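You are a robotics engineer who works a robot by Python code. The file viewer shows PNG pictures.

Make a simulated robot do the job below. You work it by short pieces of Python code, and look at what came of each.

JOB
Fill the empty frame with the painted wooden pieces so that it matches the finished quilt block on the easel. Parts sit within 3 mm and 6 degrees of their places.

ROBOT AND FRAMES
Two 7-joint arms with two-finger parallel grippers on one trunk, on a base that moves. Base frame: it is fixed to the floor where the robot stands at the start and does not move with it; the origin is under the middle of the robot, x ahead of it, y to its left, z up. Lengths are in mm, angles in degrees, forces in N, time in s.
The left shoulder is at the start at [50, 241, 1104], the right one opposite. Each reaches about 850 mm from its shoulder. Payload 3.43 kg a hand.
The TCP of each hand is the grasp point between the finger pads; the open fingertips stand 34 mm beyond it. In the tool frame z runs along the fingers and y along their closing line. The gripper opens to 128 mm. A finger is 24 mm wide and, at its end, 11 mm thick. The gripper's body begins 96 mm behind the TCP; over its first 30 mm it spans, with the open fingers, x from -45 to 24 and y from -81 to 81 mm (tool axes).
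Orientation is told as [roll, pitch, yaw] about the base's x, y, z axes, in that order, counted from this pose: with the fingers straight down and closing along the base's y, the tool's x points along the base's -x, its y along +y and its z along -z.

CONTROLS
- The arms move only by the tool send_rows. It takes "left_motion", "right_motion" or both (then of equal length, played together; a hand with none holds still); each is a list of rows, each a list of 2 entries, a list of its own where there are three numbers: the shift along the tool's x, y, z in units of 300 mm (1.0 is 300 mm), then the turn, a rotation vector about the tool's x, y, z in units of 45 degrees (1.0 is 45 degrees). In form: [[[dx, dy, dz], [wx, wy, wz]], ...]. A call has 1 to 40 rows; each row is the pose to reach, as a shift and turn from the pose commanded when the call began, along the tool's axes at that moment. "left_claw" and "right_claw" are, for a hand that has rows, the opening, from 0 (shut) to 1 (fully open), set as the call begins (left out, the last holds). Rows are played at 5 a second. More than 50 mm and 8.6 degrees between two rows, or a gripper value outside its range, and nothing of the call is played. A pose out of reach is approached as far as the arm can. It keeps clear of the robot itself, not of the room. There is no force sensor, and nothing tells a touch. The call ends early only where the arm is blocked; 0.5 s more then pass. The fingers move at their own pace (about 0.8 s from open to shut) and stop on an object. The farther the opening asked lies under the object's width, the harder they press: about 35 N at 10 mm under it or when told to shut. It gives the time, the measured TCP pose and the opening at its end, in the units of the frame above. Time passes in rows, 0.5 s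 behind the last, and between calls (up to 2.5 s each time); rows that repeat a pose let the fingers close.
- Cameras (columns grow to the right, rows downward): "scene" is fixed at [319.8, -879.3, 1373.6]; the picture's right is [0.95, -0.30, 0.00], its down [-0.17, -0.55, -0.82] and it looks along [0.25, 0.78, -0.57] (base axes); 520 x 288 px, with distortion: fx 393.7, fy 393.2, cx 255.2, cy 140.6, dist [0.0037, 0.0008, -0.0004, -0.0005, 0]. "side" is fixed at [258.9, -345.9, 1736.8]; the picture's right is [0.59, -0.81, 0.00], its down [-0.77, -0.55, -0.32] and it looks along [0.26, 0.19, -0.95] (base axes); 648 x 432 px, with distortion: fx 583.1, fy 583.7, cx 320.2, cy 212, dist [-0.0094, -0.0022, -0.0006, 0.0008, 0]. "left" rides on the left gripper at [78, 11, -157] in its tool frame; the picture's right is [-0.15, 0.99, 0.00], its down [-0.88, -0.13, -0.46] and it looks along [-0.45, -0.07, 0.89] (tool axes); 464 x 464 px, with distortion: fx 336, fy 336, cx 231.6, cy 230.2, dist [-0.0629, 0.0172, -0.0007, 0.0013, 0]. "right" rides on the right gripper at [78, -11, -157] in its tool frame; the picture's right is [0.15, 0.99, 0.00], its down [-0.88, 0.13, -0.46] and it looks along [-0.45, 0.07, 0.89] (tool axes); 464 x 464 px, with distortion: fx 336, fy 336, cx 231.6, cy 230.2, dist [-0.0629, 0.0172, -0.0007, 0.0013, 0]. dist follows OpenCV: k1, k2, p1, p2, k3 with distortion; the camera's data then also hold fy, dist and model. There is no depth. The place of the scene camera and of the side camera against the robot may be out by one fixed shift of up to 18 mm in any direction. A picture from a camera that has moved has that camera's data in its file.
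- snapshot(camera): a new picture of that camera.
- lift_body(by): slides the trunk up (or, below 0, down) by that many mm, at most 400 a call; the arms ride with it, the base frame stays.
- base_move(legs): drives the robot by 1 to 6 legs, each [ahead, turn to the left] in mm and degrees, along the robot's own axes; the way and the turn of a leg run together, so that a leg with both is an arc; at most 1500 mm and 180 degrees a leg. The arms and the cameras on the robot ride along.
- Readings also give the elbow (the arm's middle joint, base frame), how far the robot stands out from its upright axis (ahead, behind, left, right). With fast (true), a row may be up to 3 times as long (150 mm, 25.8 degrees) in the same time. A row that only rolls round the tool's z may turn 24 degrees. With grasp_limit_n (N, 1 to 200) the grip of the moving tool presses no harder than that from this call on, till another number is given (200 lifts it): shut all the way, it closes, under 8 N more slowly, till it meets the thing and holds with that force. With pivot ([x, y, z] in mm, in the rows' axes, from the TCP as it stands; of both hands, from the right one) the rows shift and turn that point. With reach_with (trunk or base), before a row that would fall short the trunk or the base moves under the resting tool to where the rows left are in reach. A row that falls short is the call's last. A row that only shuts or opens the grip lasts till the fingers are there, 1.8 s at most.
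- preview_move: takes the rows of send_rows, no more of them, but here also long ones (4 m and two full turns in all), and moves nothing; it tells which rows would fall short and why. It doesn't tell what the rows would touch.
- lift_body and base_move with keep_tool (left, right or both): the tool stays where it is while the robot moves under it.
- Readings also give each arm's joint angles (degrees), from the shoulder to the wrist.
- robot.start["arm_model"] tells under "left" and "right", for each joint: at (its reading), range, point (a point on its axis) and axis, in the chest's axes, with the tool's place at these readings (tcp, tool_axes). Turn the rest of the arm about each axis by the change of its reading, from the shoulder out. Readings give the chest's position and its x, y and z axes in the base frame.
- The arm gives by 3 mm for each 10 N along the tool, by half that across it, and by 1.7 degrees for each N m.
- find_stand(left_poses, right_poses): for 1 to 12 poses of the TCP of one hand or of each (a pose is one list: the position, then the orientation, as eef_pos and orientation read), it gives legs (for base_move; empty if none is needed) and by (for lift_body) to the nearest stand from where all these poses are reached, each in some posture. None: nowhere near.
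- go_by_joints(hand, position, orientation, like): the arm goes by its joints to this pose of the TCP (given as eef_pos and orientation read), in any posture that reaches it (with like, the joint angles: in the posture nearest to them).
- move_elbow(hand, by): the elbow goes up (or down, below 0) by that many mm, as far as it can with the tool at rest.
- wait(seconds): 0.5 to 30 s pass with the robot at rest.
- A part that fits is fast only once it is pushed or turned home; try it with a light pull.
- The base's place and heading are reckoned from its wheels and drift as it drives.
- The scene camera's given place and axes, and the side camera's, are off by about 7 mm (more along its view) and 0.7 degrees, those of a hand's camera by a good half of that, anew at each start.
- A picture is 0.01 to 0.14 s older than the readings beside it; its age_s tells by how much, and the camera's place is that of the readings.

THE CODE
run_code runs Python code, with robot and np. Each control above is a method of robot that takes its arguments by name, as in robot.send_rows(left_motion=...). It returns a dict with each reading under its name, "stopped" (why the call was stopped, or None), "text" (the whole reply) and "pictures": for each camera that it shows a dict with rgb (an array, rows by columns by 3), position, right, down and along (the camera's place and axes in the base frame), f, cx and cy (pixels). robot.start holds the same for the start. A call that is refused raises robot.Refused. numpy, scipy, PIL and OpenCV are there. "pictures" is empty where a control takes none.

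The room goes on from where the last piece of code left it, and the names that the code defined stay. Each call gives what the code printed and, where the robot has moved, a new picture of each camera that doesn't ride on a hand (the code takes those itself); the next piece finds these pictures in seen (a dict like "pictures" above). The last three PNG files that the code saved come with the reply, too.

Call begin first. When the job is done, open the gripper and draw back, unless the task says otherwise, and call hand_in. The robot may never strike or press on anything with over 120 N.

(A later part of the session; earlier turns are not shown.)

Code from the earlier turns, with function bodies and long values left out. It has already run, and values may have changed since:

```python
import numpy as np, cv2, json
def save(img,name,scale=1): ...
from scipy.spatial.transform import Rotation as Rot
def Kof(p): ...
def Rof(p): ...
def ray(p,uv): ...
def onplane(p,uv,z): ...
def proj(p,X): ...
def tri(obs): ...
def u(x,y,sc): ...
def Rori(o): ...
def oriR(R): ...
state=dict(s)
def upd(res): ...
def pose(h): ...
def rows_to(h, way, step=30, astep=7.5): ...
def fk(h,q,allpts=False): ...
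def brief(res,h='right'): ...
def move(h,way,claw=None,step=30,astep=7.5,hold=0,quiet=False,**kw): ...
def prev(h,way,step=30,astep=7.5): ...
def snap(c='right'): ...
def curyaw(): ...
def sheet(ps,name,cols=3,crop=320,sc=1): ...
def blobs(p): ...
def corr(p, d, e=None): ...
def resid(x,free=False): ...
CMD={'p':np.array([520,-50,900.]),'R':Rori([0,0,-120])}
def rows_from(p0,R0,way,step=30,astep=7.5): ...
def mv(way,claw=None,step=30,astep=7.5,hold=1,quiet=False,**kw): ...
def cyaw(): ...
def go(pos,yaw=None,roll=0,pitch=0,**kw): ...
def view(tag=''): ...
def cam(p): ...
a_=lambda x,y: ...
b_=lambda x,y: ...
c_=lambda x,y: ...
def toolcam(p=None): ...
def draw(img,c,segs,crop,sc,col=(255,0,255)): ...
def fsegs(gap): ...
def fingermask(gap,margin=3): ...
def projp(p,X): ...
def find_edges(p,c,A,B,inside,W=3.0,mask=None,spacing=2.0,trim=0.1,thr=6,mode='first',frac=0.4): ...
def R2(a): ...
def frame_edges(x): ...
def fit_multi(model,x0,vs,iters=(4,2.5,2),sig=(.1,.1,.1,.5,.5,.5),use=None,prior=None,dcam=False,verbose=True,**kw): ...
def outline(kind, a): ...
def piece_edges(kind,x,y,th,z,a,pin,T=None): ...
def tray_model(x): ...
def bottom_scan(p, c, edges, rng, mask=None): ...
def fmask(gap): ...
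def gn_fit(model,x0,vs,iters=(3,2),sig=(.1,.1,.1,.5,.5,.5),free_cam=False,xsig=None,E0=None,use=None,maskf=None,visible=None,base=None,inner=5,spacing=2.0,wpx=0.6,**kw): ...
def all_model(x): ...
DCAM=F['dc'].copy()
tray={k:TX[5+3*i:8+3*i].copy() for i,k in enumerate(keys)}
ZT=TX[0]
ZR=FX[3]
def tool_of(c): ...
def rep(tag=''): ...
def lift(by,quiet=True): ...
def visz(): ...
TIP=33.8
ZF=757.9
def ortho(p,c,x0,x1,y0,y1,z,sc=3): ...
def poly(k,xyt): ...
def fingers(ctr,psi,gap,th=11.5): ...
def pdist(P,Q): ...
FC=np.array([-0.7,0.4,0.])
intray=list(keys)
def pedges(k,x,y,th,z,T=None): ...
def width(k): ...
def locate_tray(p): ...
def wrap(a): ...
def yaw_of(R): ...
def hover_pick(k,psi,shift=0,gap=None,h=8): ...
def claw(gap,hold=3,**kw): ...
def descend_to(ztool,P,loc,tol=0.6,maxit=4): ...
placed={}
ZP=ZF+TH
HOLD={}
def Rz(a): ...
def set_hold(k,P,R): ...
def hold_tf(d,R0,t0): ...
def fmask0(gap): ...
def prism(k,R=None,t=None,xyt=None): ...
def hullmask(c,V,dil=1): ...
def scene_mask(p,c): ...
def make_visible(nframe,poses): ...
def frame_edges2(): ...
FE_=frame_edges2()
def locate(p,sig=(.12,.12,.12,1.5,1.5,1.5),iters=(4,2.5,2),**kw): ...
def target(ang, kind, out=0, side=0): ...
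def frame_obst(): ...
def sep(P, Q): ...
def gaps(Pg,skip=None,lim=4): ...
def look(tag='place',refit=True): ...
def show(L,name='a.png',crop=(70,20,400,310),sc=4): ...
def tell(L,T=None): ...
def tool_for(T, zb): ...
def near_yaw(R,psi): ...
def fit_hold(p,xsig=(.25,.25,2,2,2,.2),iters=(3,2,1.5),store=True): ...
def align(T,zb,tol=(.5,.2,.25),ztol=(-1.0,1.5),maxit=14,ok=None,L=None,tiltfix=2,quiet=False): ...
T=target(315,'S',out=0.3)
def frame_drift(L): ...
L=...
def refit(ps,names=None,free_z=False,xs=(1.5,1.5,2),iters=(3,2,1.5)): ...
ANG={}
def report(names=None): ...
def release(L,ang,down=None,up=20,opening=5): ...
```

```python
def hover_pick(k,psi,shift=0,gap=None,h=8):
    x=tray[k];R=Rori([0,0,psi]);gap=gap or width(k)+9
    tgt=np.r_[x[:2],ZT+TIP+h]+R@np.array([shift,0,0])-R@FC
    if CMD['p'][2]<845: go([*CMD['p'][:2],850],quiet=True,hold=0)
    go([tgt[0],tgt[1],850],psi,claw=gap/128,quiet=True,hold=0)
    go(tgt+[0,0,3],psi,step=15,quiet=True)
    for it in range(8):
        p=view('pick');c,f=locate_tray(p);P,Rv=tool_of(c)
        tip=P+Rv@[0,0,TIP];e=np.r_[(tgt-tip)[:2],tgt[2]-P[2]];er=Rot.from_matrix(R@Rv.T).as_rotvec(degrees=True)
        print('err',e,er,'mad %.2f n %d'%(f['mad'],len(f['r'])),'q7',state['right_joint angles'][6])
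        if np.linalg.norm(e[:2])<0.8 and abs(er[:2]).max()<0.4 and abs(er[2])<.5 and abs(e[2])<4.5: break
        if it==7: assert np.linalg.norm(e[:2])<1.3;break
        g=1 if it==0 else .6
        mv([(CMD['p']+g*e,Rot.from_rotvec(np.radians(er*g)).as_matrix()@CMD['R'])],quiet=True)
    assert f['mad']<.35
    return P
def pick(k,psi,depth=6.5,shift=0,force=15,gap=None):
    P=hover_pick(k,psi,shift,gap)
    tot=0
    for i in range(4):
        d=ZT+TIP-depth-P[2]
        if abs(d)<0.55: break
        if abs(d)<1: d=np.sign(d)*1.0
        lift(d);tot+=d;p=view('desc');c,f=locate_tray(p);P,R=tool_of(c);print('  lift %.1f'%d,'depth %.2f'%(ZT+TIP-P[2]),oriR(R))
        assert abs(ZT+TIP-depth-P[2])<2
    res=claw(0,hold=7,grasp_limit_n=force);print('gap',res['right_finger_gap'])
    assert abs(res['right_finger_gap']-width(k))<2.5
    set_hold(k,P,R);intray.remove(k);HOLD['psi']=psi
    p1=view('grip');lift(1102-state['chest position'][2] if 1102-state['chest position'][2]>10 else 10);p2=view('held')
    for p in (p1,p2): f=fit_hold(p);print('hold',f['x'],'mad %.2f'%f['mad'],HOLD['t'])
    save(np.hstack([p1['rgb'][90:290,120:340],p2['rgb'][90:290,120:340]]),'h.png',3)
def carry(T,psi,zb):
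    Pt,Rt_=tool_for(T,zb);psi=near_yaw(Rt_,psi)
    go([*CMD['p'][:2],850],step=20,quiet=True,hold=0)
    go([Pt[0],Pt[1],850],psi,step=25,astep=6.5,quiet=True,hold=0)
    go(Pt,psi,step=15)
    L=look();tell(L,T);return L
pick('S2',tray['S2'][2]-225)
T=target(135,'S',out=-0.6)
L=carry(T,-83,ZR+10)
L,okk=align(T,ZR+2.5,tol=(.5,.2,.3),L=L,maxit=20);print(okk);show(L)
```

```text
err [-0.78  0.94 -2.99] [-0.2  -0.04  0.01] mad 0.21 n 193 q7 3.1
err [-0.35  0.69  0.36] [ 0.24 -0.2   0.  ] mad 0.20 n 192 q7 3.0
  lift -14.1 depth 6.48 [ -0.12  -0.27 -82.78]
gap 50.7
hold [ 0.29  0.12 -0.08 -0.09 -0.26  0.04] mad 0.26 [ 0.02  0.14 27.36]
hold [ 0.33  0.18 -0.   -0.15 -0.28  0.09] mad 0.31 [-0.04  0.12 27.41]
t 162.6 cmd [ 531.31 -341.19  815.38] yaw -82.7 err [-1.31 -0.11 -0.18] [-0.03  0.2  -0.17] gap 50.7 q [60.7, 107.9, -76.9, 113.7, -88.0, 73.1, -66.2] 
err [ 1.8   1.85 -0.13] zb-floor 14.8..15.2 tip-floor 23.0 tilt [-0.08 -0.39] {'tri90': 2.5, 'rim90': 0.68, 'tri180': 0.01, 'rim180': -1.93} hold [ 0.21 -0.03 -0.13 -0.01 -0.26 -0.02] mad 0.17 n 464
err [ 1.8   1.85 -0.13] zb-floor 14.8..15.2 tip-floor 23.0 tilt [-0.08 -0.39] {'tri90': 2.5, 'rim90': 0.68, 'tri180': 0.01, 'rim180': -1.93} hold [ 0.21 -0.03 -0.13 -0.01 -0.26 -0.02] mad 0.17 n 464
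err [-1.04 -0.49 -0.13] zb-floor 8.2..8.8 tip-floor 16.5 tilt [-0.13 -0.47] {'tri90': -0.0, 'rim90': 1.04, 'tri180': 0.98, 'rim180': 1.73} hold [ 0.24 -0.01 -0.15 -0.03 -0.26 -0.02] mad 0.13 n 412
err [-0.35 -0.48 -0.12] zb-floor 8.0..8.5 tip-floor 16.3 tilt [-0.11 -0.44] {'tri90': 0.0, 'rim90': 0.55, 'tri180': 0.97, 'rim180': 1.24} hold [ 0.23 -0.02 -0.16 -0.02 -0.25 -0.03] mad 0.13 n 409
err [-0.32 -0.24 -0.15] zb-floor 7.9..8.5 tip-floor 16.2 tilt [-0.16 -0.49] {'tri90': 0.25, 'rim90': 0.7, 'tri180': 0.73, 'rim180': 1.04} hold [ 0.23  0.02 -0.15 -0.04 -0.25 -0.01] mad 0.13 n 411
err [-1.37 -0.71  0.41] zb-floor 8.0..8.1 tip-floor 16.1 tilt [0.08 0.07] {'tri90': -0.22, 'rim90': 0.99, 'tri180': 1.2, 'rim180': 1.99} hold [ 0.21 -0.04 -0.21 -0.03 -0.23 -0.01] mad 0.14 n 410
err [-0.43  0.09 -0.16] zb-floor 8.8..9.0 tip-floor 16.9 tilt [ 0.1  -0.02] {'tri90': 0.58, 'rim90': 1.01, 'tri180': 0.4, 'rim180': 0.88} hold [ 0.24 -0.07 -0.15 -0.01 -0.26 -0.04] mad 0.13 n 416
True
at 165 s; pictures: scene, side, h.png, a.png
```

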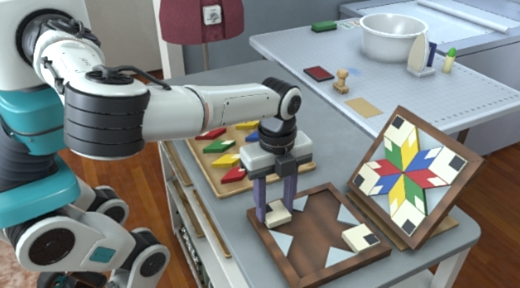

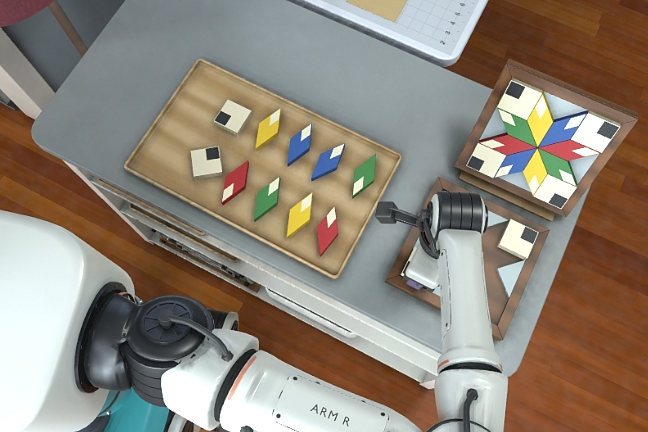

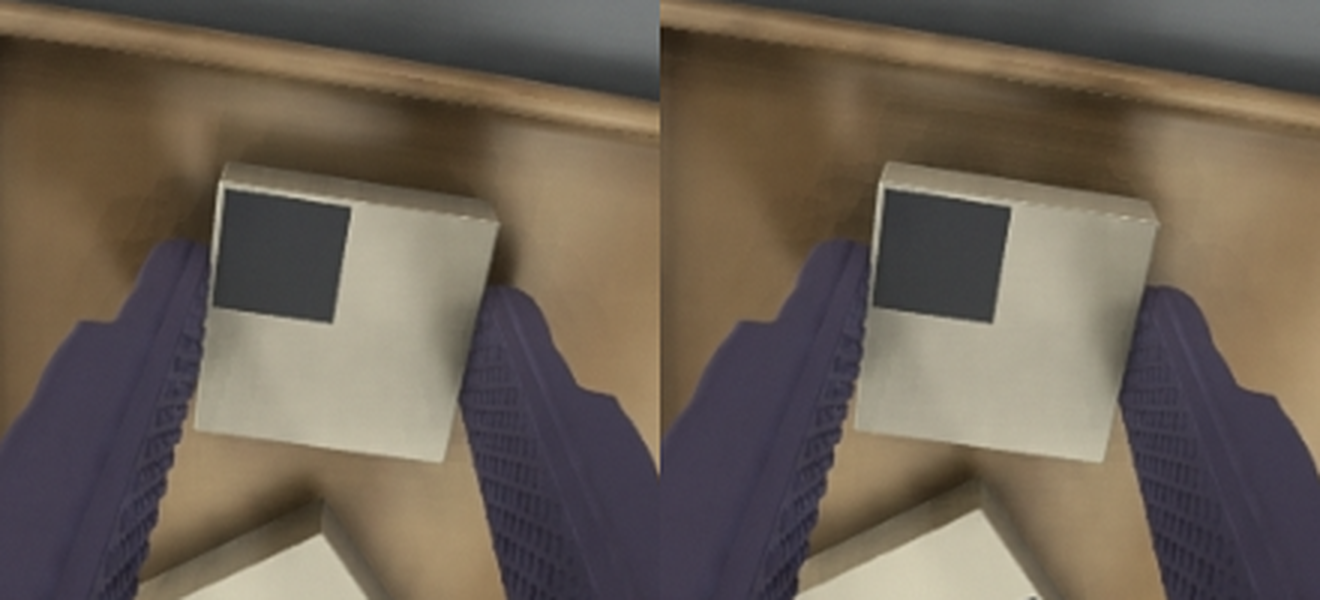

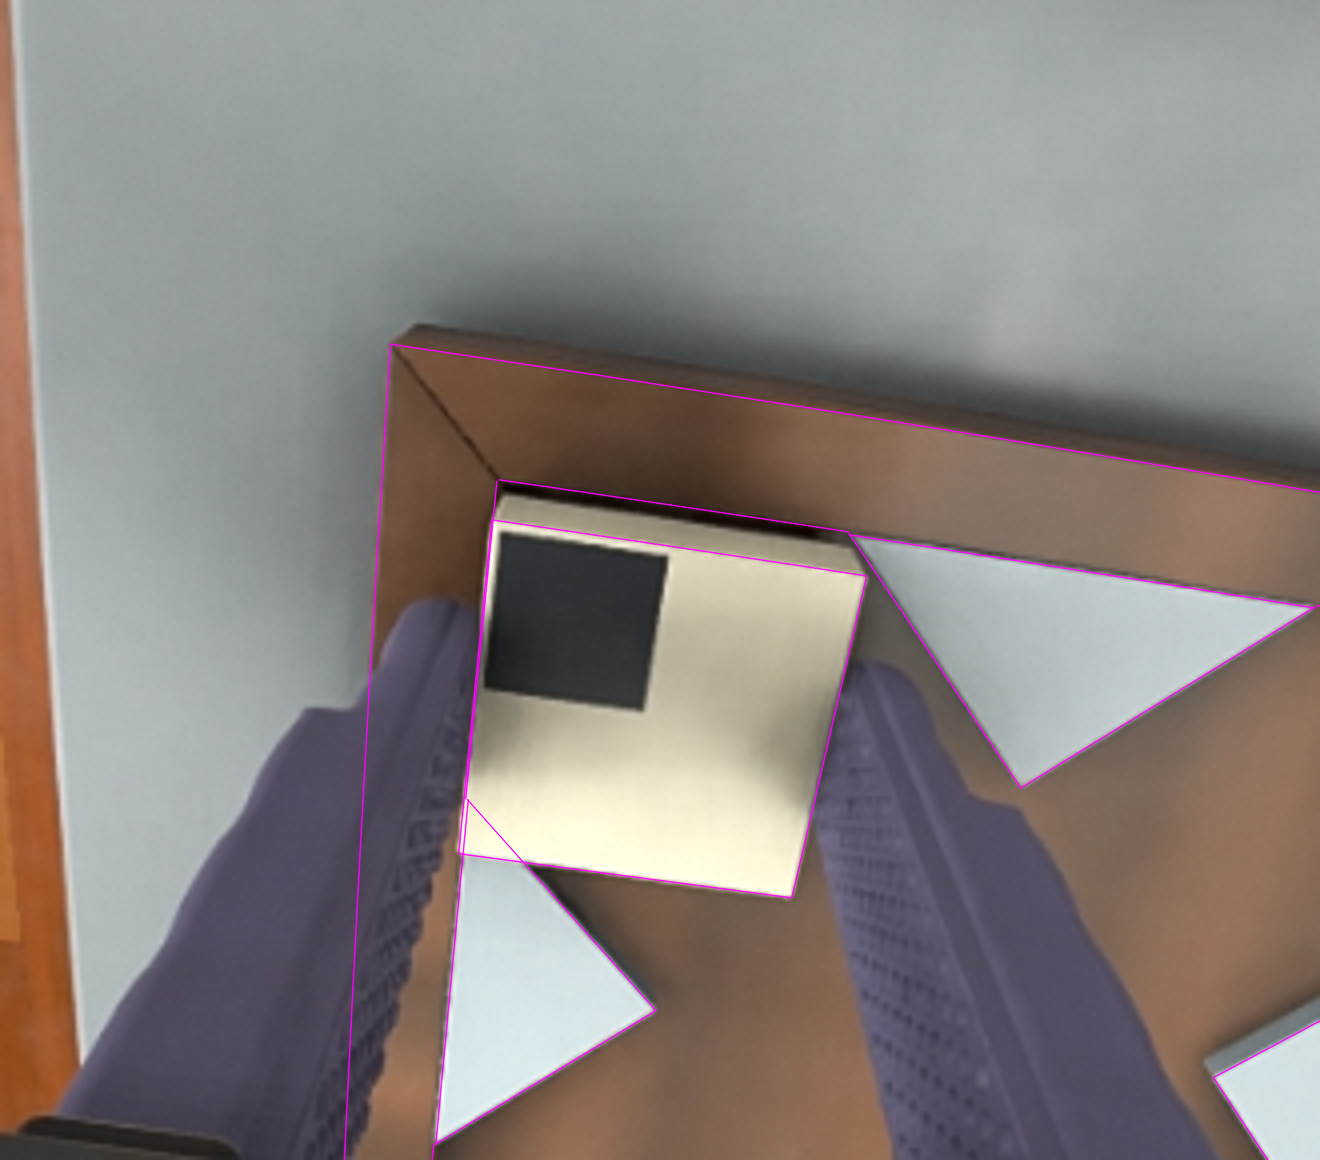

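```python
def lower(L,T,levels):
    for zb in levels:
        d=ZF+zb-L['zb'].min()
        if d>-1: continue
        z0=L['zb'].mean();lift(d);L=look();tell(L,T)
        if L['zb'].mean()-z0>d+1.2 or L['fh']['mad']>.4: show(L);raise RuntimeError('did not follow: %.1f of %.1f'%(L['zb'].mean()-z0,d))
    return L
def slide(L,T,done,n=6,zb=1.2):
    for i in range(n):
        if done(L): break
        e=T[:2]-L['xyt'][:2]
        d=e/np.linalg.norm(e)*min(0.8,max(.45,np.linalg.norm(e)))
        dz=np.clip(.4*(ZF+zb-L['zb'].min()),-.4,.4)
        mv([(CMD['p']+np.r_[d,dz],CMD['R'])],quiet=True);L=look();tell(L,T)
    return L
def seat_square(L,ang):
    L=lower(L,target(ang,'S'),(3.8,1.3))
    r=['rim%d'%((ang+s_)%360) for s_ in(-45,45)]
    L=slide(L,target(ang,'S',out=.4),lambda L:max(L['gaps'][k] for k in r)<.2)
    print('elbow',state['right_elbow'],'drift',frame_drift(L))
    zb=L['zb'].min()-ZF
    return release(L,ang,down=zb if zb>1 else None)
f=seat_square(L,135)
```

```text
err [-0.97 -0.02 -0.16] zb-floor 4.1..4.2 tip-floor 12.1 tilt [ 0.07 -0.03] {'tri90': 0.47, 'rim90': 0.89, 'tri180': 0.51, 'rim180': 0.91} hold [ 0.23 -0.01 -0.14 -0.01 -0.24 -0.04] mad 0.13 n 409
err [-0.99  0.04 -0.14] zb-floor 0.6..0.7 tip-floor 8.6 tilt [0.06 0.01] {'tri90': 0.53, 'rim90': 0.95, 'tri180': 0.45, 'rim180': 0.9} hold [ 0.24  0.03 -0.14 -0.04 -0.25 -0.03] mad 0.12 n 401
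err [-0.55  0.09 -0.14] zb-floor 1.5..1.6 tip-floor 9.5 tilt [0.03 0.08] {'tri90': 0.58, 'rim90': 0.39, 'tri180': 0.4, 'rim180': 0.26} hold [ 0.25  0.   -0.13 -0.02 -0.24 -0.04] mad 0.13 n 402
err [-0.49  0.11 -0.15] zb-floor 1.6..1.6 tip-floor 9.6 tilt [0.01 0.06] {'tri90': 0.6, 'rim90': 0.36, 'tri180': 0.38, 'rim180': 0.2} hold [ 0.25 -0.01 -0.13 -0.02 -0.24 -0.05] mad 0.13 n 403
err [-0.04 -0.29 -0.11] zb-floor 1.5..1.7 tip-floor 9.6 tilt [0.19 0.11] {'tri90': 0.41, 'rim90': -0.23, 'tri180': 0.92, 'rim180': 0.18} hold [ 0.25  0.01 -0.13 -0.02 -0.24 -0.04] mad 0.13 n 403
elbow [272.8, -469.6, 1127.5] drift [ 1.03  0.21 -0.53]
 zb-floor 0.4..0.6 tip-floor 8.5 tilt [0.08 0.16] {'tri90': 0.44, 'rim90': -0.2, 'tri180': 0.89, 'rim180': 0.17} hold [ 0.25  0.03 -0.14 -0.04 -0.22 -0.03] mad 0.12 n 401
dz {'S2': np.float64(0.33406851376067437)} mad 0.13 gap 56.5
S2 135 off [ 0.3  -0.27] = 0.41 mm, -0.08 deg {'tri90': 0.39, 'rim90': -0.16, 'tri180': 0.85, 'rim180': 0.23}
at 172 s; pictures: scene, side, a.png
```

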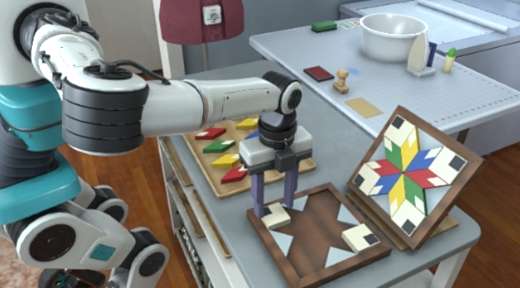

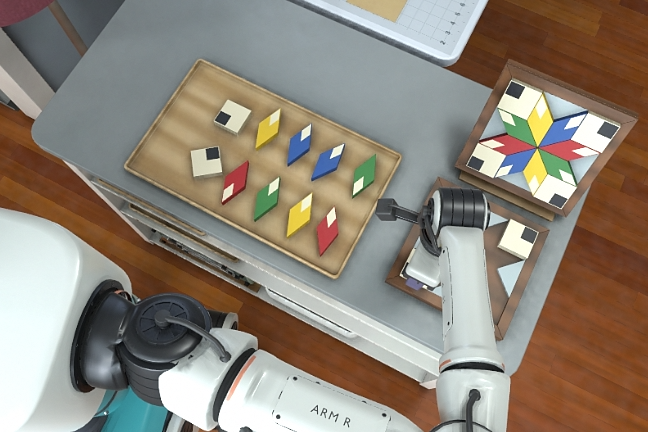

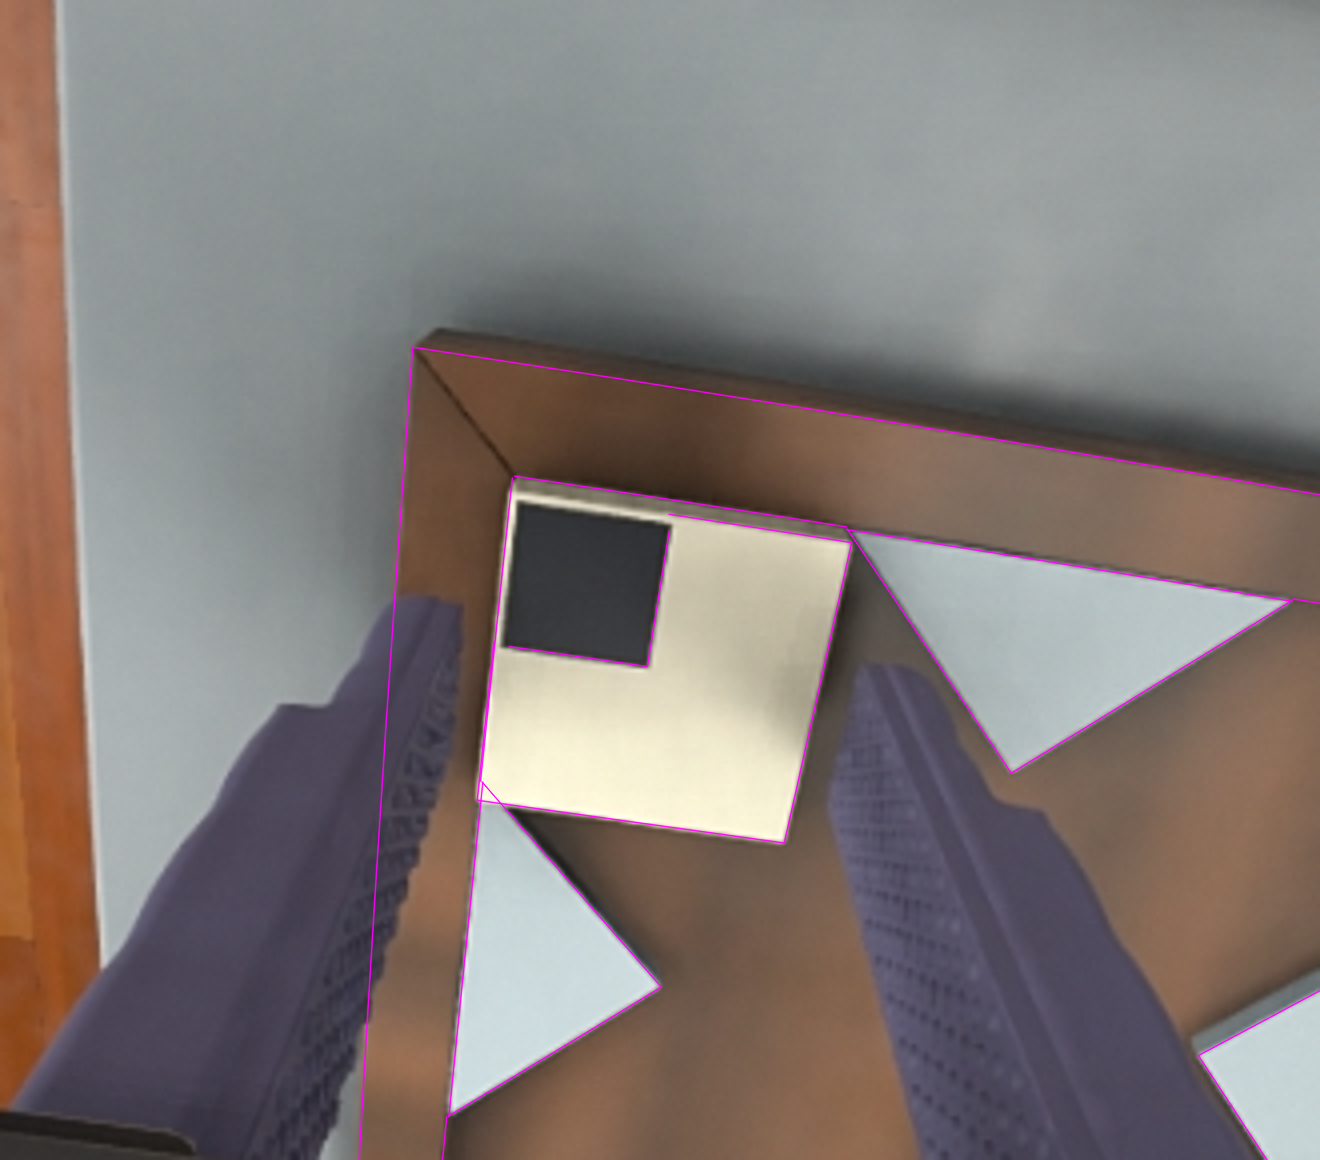

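```python
pick('S3',tray['S3'][2]-315)
T=target(45,'S',out=-0.6)
L=carry(T,-263,ZR+10)
L,okk=align(T,ZR+2.5,tol=(.5,.2,.3),L=L,maxit=20);print(okk,state['right_elbow']);show(L)
```

```text
err [-2.55  1.39 -2.13] [ 0.01 -0.23  0.03] mad 0.15 n 323 q7 71.5
err [ 0.89 -0.56 -0.8 ] [0.06 0.27 0.06] mad 0.17 n 330 q7 72.6
err [-0.37  0.01 -0.81] [-0.08 -0.18  0.07] mad 0.17 n 331 q7 72.0
  lift -15.3 depth 5.76 [  -0.21   -0.17 -172.96]
  lift -1.0 depth 7.58 [  -0.1    -0.34 -172.92]
  lift 1.1 depth 6.19 [  -0.13   -0.19 -172.94]
gap 50.6
hold [ 0.03  0.03 -0.15  0.14 -0.34  0.11] mad 0.12 [-1.05  0.19 27.73]
hold [-0.    0.15 -0.15  0.02 -0.35  0.22] mad 0.20 [-1.17  0.18 27.84]
t 190.2 cmd [ 655.67 -327.06  815.81] yaw -263.0 err [ 1.03 -3.24  0.09] [-0.12  0.19 -0.08] gap 50.6 q [56.9, 84.4, -63.0, 84.3, -92.5, 84.0, 106.7] 
err [-3.48 -3.04 -0.12] zb-floor 15.6..16.3 tip-floor 24.2 tilt [ 0.48 -0.25] {'tri0': -2.55, 'rim0': 0.96, 'tri90': 3.53} hold [ 0.05 -0.01 -0.11  0.27 -0.3  -0.05] mad 0.17 n 490
err [-3.48 -3.04 -0.12] zb-floor 15.6..16.3 tip-floor 24.2 tilt [ 0.48 -0.25] {'tri0': -2.55, 'rim0': 0.96, 'tri90': 3.53} hold [ 0.05 -0.01 -0.11  0.27 -0.3  -0.05] mad 0.17 n 490
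err [ 0.46 -0.1  -0.15] zb-floor 9.0..9.0 tip-floor 17.3 tilt [0.05 0.01] {'tri0': 0.39, 'rim0': 0.25, 'tri90': 0.58, 'rim90': 0.38} hold [ 0.05 -0.01 -0.07  0.27 -0.3  -0.04] mad 0.16 n 439
True [374.5, -430.6, 1088.5]
at 191 s; pictures: scene, side, h.png, a.png
```

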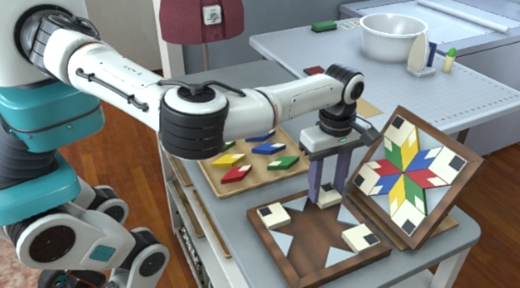

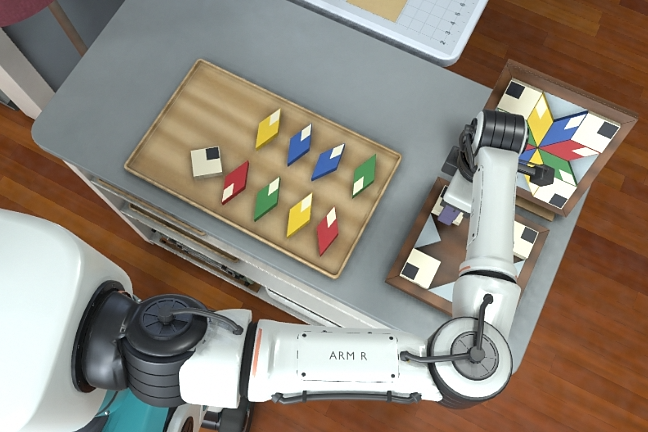

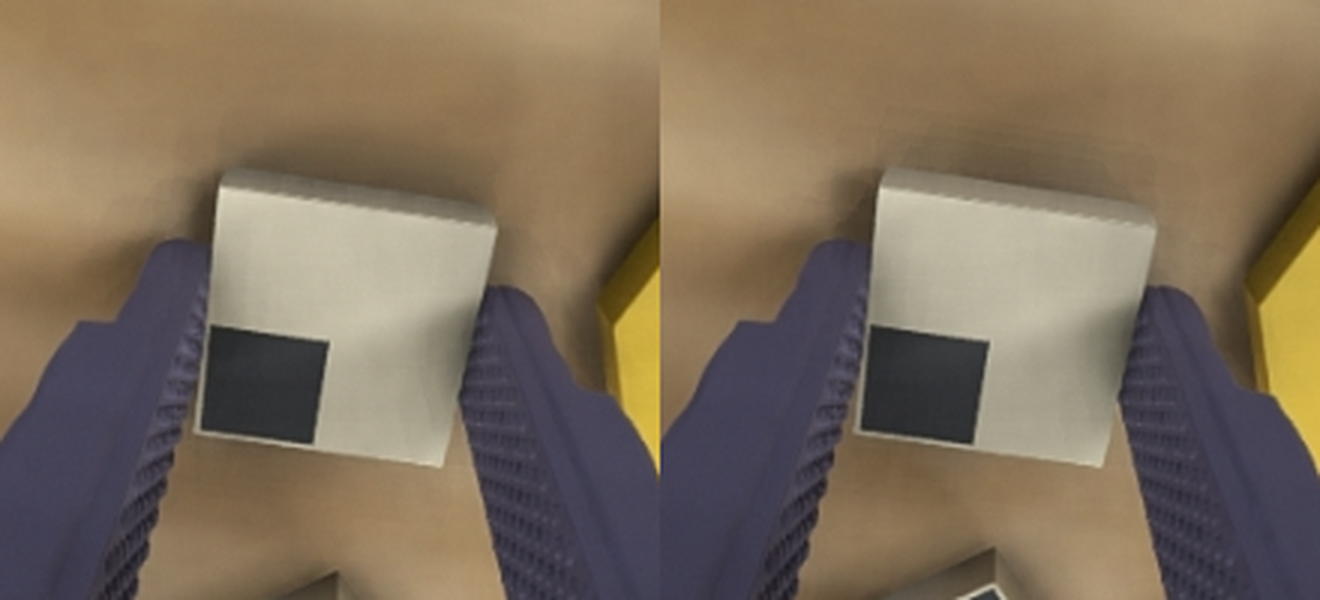

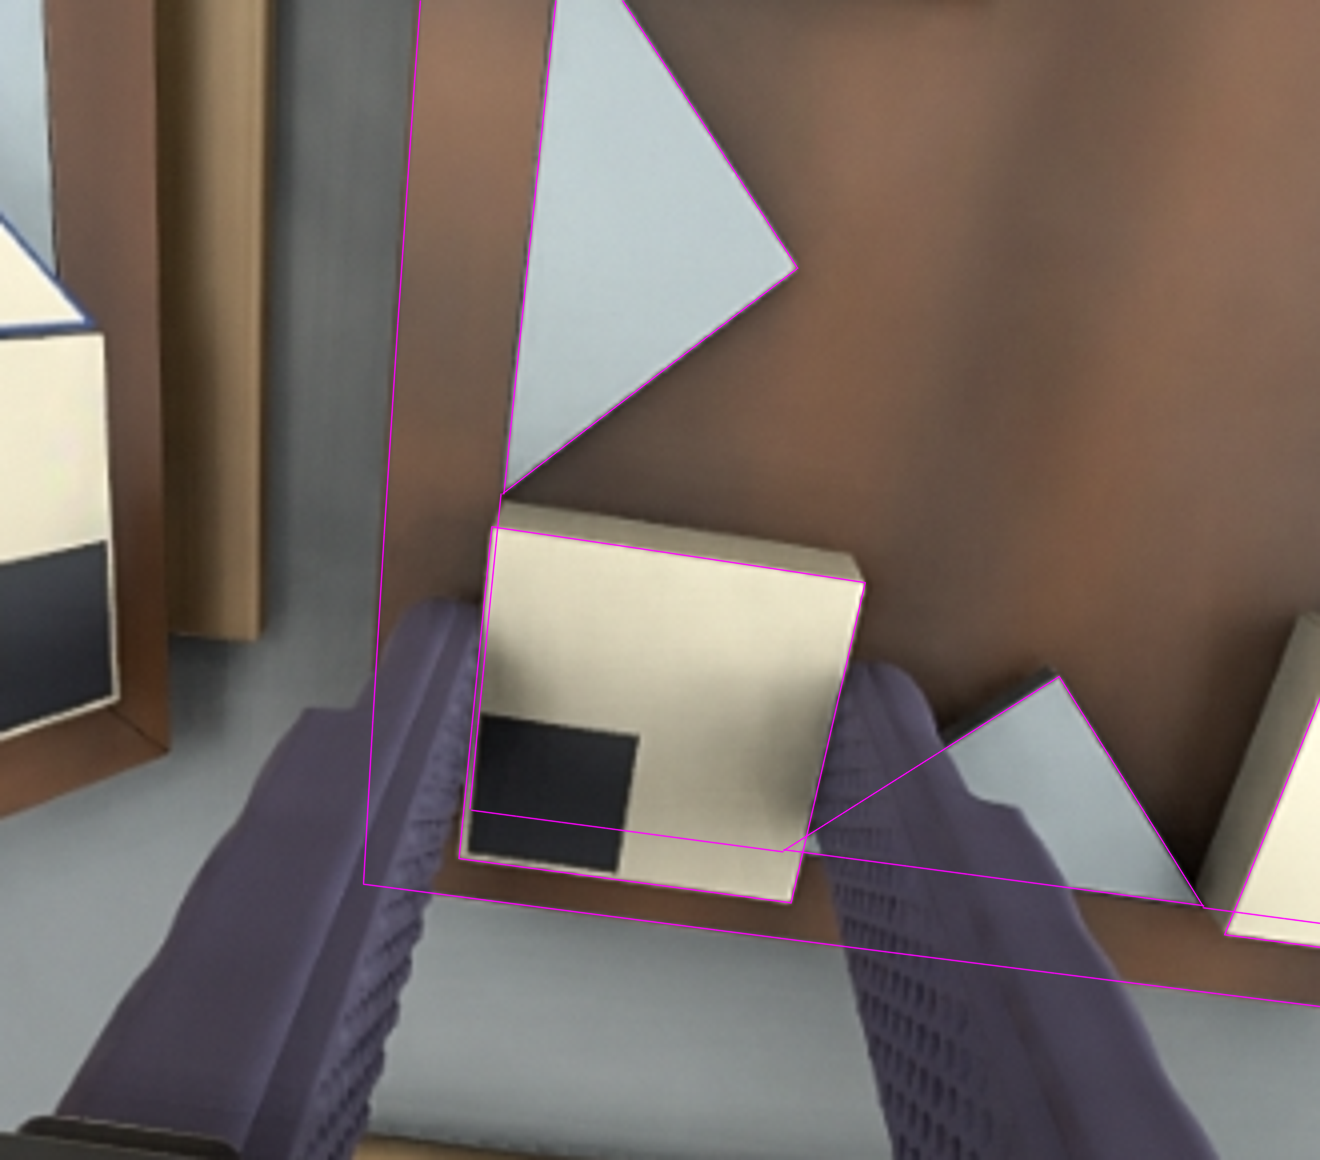

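```python
f=seat_square(L,45)
import shutil;shutil.copy('a.png','b.png')
pick('S1',tray['S1'][2]-45)
T=target(225,'S',out=-0.6)
L=carry(T,-173,ZR+10)
L,okk=align(T,ZR+2.5,tol=(.45,.2,.3),L=L,maxit=20);print(okk,state['right_elbow']);show(L)
```

```text
err [-0.99  0.03 -0.21] zb-floor 4.0..4.1 tip-floor 12.3 tilt [0.03 0.03] {'tri0': 0.52, 'rim0': 0.92, 'tri90': 0.46, 'rim90': 0.87} hold [ 0.06 -0.01 -0.05  0.27 -0.31 -0.04] mad 0.17 n 434
err [-1.05  0.04 -0.19] zb-floor 1.3..1.3 tip-floor 9.5 tilt [ 0.02 -0.03] {'tri0': 0.53, 'rim0': 0.97, 'tri90': 0.45, 'rim90': 0.91} hold [ 0.06 -0.02 -0.06  0.28 -0.31 -0.05] mad 0.15 n 430
err [-0.74  0.16 -0.2 ] zb-floor 0.9..0.9 tip-floor 9.2 tilt [ 0.   -0.01] {'tri0': 0.65, 'rim0': 0.55, 'tri90': 0.32, 'rim90': 0.31} hold [ 0.08 -0.03 -0.03  0.27 -0.3  -0.03] mad 0.17 n 420
err [-0.39 -0.48 -0.17] zb-floor 0.8..0.9 tip-floor 9.1 tilt [ 0.04 -0.04] {'tri0': 0.01, 'rim0': -0.14, 'tri90': 0.96, 'rim90': 0.54} hold [ 0.06 -0.02 -0.05  0.28 -0.3  -0.04] mad 0.17 n 422
err [-0.14 -0.24 -0.16] zb-floor 0.7..0.9 tip-floor 9.1 tilt [ 0.14 -0.04] {'tri0': 0.35, 'rim0': -0.14, 'tri90': 0.83, 'rim90': 0.19} hold [ 0.06 -0.02 -0.05  0.27 -0.29 -0.04] mad 0.16 n 419
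elbow [379.0, -428.7, 1081.6] drift [-1.1  -0.68 -0.46]
dz {'S3': np.float64(0.09101746952394038)} mad 0.18 gap 56.8
S3 45 off [ 0.37 -0.15] = 0.40 mm, 0.03 deg {'tri0': 0.58, 'rim0': -0.1, 'tri90': 0.76, 'rim90': 0.11}
err [-1.06  5.21 -3.88] [ 0.01 -0.39  0.03] mad 0.12 n 187 q7 -38.1
err [ 0.87  0.08 -0.69] [0.13 0.1  0.11] mad 0.12 n 172 q7 -37.3
err [-0.29 -0.56 -0.64] [-0.33  0.26  0.1 ] mad 0.13 n 169 q7 -37.4
  lift -15.1 depth 6.38 [  0.49   0.08 -44.46]
gap 50.5
hold [-0.12  0.03  0.07  0.04  0.69 -0.07] mad 0.12 [-1.12  0.12 27.34]
hold [-0.13  0.03  0.07  0.03  0.69 -0.05] mad 0.12 [-1.13  0.11 27.37]
t 217.8 cmd [ 548.29 -464.82  815.34] yaw -172.8 err [ 0.31 -5.38 -1.94] [-0.02  0.2  -0.25] gap 50.5 q [59.9, 109.2, -82.5, 90.3, -79.9, 69.3, -2.7] 
err [ 4.21  3.42 -0.13] zb-floor 13.2..14.0 tip-floor 21.8 tilt [-0.56 -0.38] {'rim180': 0.09, 'tri270': 0.59, 'rim270': -4.74} hold [-0.02  0.17 -0.02 -0.16  0.73  0.02] mad 0.23 n 489
err [ 4.21  3.42 -0.13] zb-floor 13.2..14.0 tip-floor 21.8 tilt [-0.56 -0.38] {'rim180': 0.09, 'tri270': 0.59, 'rim270': -4.74} hold [-0.02  0.17 -0.02 -0.16  0.73  0.02] mad 0.23 n 489
err [-0.51 -0.94 -0.12] zb-floor 10.0..10.5 tip-floor 18.4 tilt [-0.3   0.18] {'tri180': -0.45, 'rim180': 0.35, 'tri270': 1.43, 'rim270': 1.68} hold [-0.03  0.15 -0.01 -0.16  0.73  0.02] mad 0.23 n 513
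err [ 0.65 -0.79 -0.17] zb-floor 7.8..8.2 tip-floor 16.1 tilt [-0.38  0.09] {'tri180': -0.19, 'rim180': -0.38, 'tri270': 1.28, 'rim270': 0.73} hold [-0.03  0.13  0.01 -0.14  0.73  0.01] mad 0.25 n 501
err [-0.73 -0.12  0.37] zb-floor 8.7..9.1 tip-floor 17.0 tilt [-0.34  0.1 ] {'tri180': 0.37, 'rim180': 0.97, 'tri270': 0.61, 'rim270': 1.14} hold [-0.02  0.14 -0.01 -0.15  0.73  0.01] mad 0.25 n 518
err [-0.18  0.25 -0.12] zb-floor 8.4..8.9 tip-floor 16.8 tilt [-0.37  0.11] {'tri180': 0.74, 'rim180': 0.95, 'tri270': 0.24, 'rim270': 0.6} hold [-0.03  0.14 -0.   -0.15  0.73  0.02] mad 0.25 n 505
err [ 0.19  0.31 -0.17] zb-floor 9.3..9.7 tip-floor 17.6 tilt [-0.37  0.07] {'tri180': 0.8, 'rim180': 0.72, 'tri270': 0.17, 'rim270': 0.28} hold [-0.03  0.15 -0.   -0.15  0.73  0.02] mad 0.23 n 506
err [-0.8  -0.03  0.31] zb-floor 8.3..8.6 tip-floor 16.6 tilt [-0.3   0.07] {'tri180': 0.46, 'rim180': 1.11, 'tri270': 0.52, 'rim270': 1.16} hold [-0.03  0.13 -0.01 -0.14  0.73  0.01] mad 0.23 n 516
err [ 0.55 -0.47 -0.15] zb-floor 8.0..8.5 tip-floor 16.4 tilt [-0.36  0.09] {'tri180': 0.02, 'rim180': -0.08, 'tri270': 0.96, 'rim270': 0.58} hold [-0.02  0.14 -0.   -0.14  0.73  0.01] mad 0.24 n 501
err [-0.91 -0.14 -0.12] zb-floor 7.9..8.3 tip-floor 16.3 tilt [-0.34  0.06] {'tri180': 0.34, 'rim180': 1.2, 'tri270': 0.63, 'rim270': 1.4} hold [-0.03  0.13 -0.   -0.15  0.74  0.02] mad 0.23 n 513
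err [ 0.19  0.29 -0.15] zb-floor 8.7..9.1 tip-floor 17.0 tilt [-0.35  0.08] {'tri180': 0.78, 'rim180': 0.71, 'tri270': 0.2, 'rim270': 0.3} hold [-0.03  0.14  0.   -0.15  0.73  0.01] mad 0.24 n 505
err [0.22 0.34 0.36] zb-floor 7.8..8.2 tip-floor 16.1 tilt [-0.35  0.11] {'tri180': 0.83, 'rim180': 0.63, 'tri270': 0.15, 'rim270': 0.16} hold [-0.04  0.14 -0.01 -0.15  0.73  0.02] mad 0.24 n 506
err [-0.7  -0.03 -0.14] zb-floor 7.6..8.0 tip-floor 15.9 tilt [-0.31  0.07] {'tri180': 0.46, 'rim180': 1.12, 'tri270': 0.52, 'rim270': 1.16} hold [-0.03  0.14 -0.   -0.15  0.73  0.02] mad 0.23 n 508
err [ 0.52 -0.73 -0.16] zb-floor 8.6..9.1 tip-floor 17.0 tilt [-0.36  0.13] {'tri180': -0.24, 'rim180': -0.25, 'tri270': 1.22, 'rim270': 0.79} hold [-0.03  0.15 -0.01 -0.15  0.73  0.02] mad 0.23 n 503
err [-0.31 -0.91  0.3 ] zb-floor 7.5..7.9 tip-floor 15.8 tilt [-0.35  0.08] {'tri180': -0.42, 'rim180': 0.14, 'tri270': 1.4, 'rim270': 1.43} hold [-0.03  0.13 -0.   -0.14  0.73  0.  ] mad 0.23 n 509
err [-0.68 -0.16  0.35] zb-floor 7.2..7.6 tip-floor 15.5 tilt [-0.36  0.04] {'tri180': 0.33, 'rim180': 0.91, 'tri270': 0.65, 'rim270': 1.15} hold [-0.04  0.13 -0.01 -0.14  0.73  0.01] mad 0.24 n 512
err [-0.92 -0.1  -0.16] zb-floor 8.0..8.5 tip-floor 16.4 tilt [-0.4   0.02] {'tri180': 0.39, 'rim180': 1.22, 'tri270': 0.59, 'rim270': 1.36} hold [-0.03  0.14  0.   -0.15  0.73  0.01] mad 0.23 n 511
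err [ 1.51 -0.46 -0.18] zb-floor 8.0..8.4 tip-floor 16.3 tilt [-0.41  0.03] {'tri180': 0.65, 'rim180': -0.77, 'tri270': 1.46, 'rim270': -0.12} hold [-0.03  0.14 -0.   -0.15  0.73  0.01] mad 0.22 n 494
err [-0.75 -0.13 -0.11] zb-floor 8.9..9.3 tip-floor 17.2 tilt [-0.34  0.07] {'tri180': 0.36, 'rim180': 1.1, 'tri270': 0.62, 'rim270': 1.28} hold [-0.03  0.12 -0.02 -0.14  0.73  0.  ] mad 0.26 n 511
err [-0.67 -0.12 -0.14] zb-floor 8.8..9.3 tip-floor 17.2 tilt [-0.37  0.1 ] {'tri180': 0.37, 'rim180': 1.03, 'tri270': 0.6, 'rim270': 1.2} hold [-0.03  0.15 -0.01 -0.15  0.73  0.02] mad 0.25 n 512
err [-0.61 -0.05  0.33] zb-floor 8.2..8.6 tip-floor 16.5 tilt [-0.37  0.03] {'tri180': 0.44, 'rim180': 0.95, 'tri270': 0.54, 'rim270': 1.03} hold [-0.03  0.14 -0.   -0.15  0.73  0.01] mad 0.22 n 514
False [271.0, -469.7, 1154.9]
at 228 s; pictures: scene, side, b.png, h.png, a.png
```

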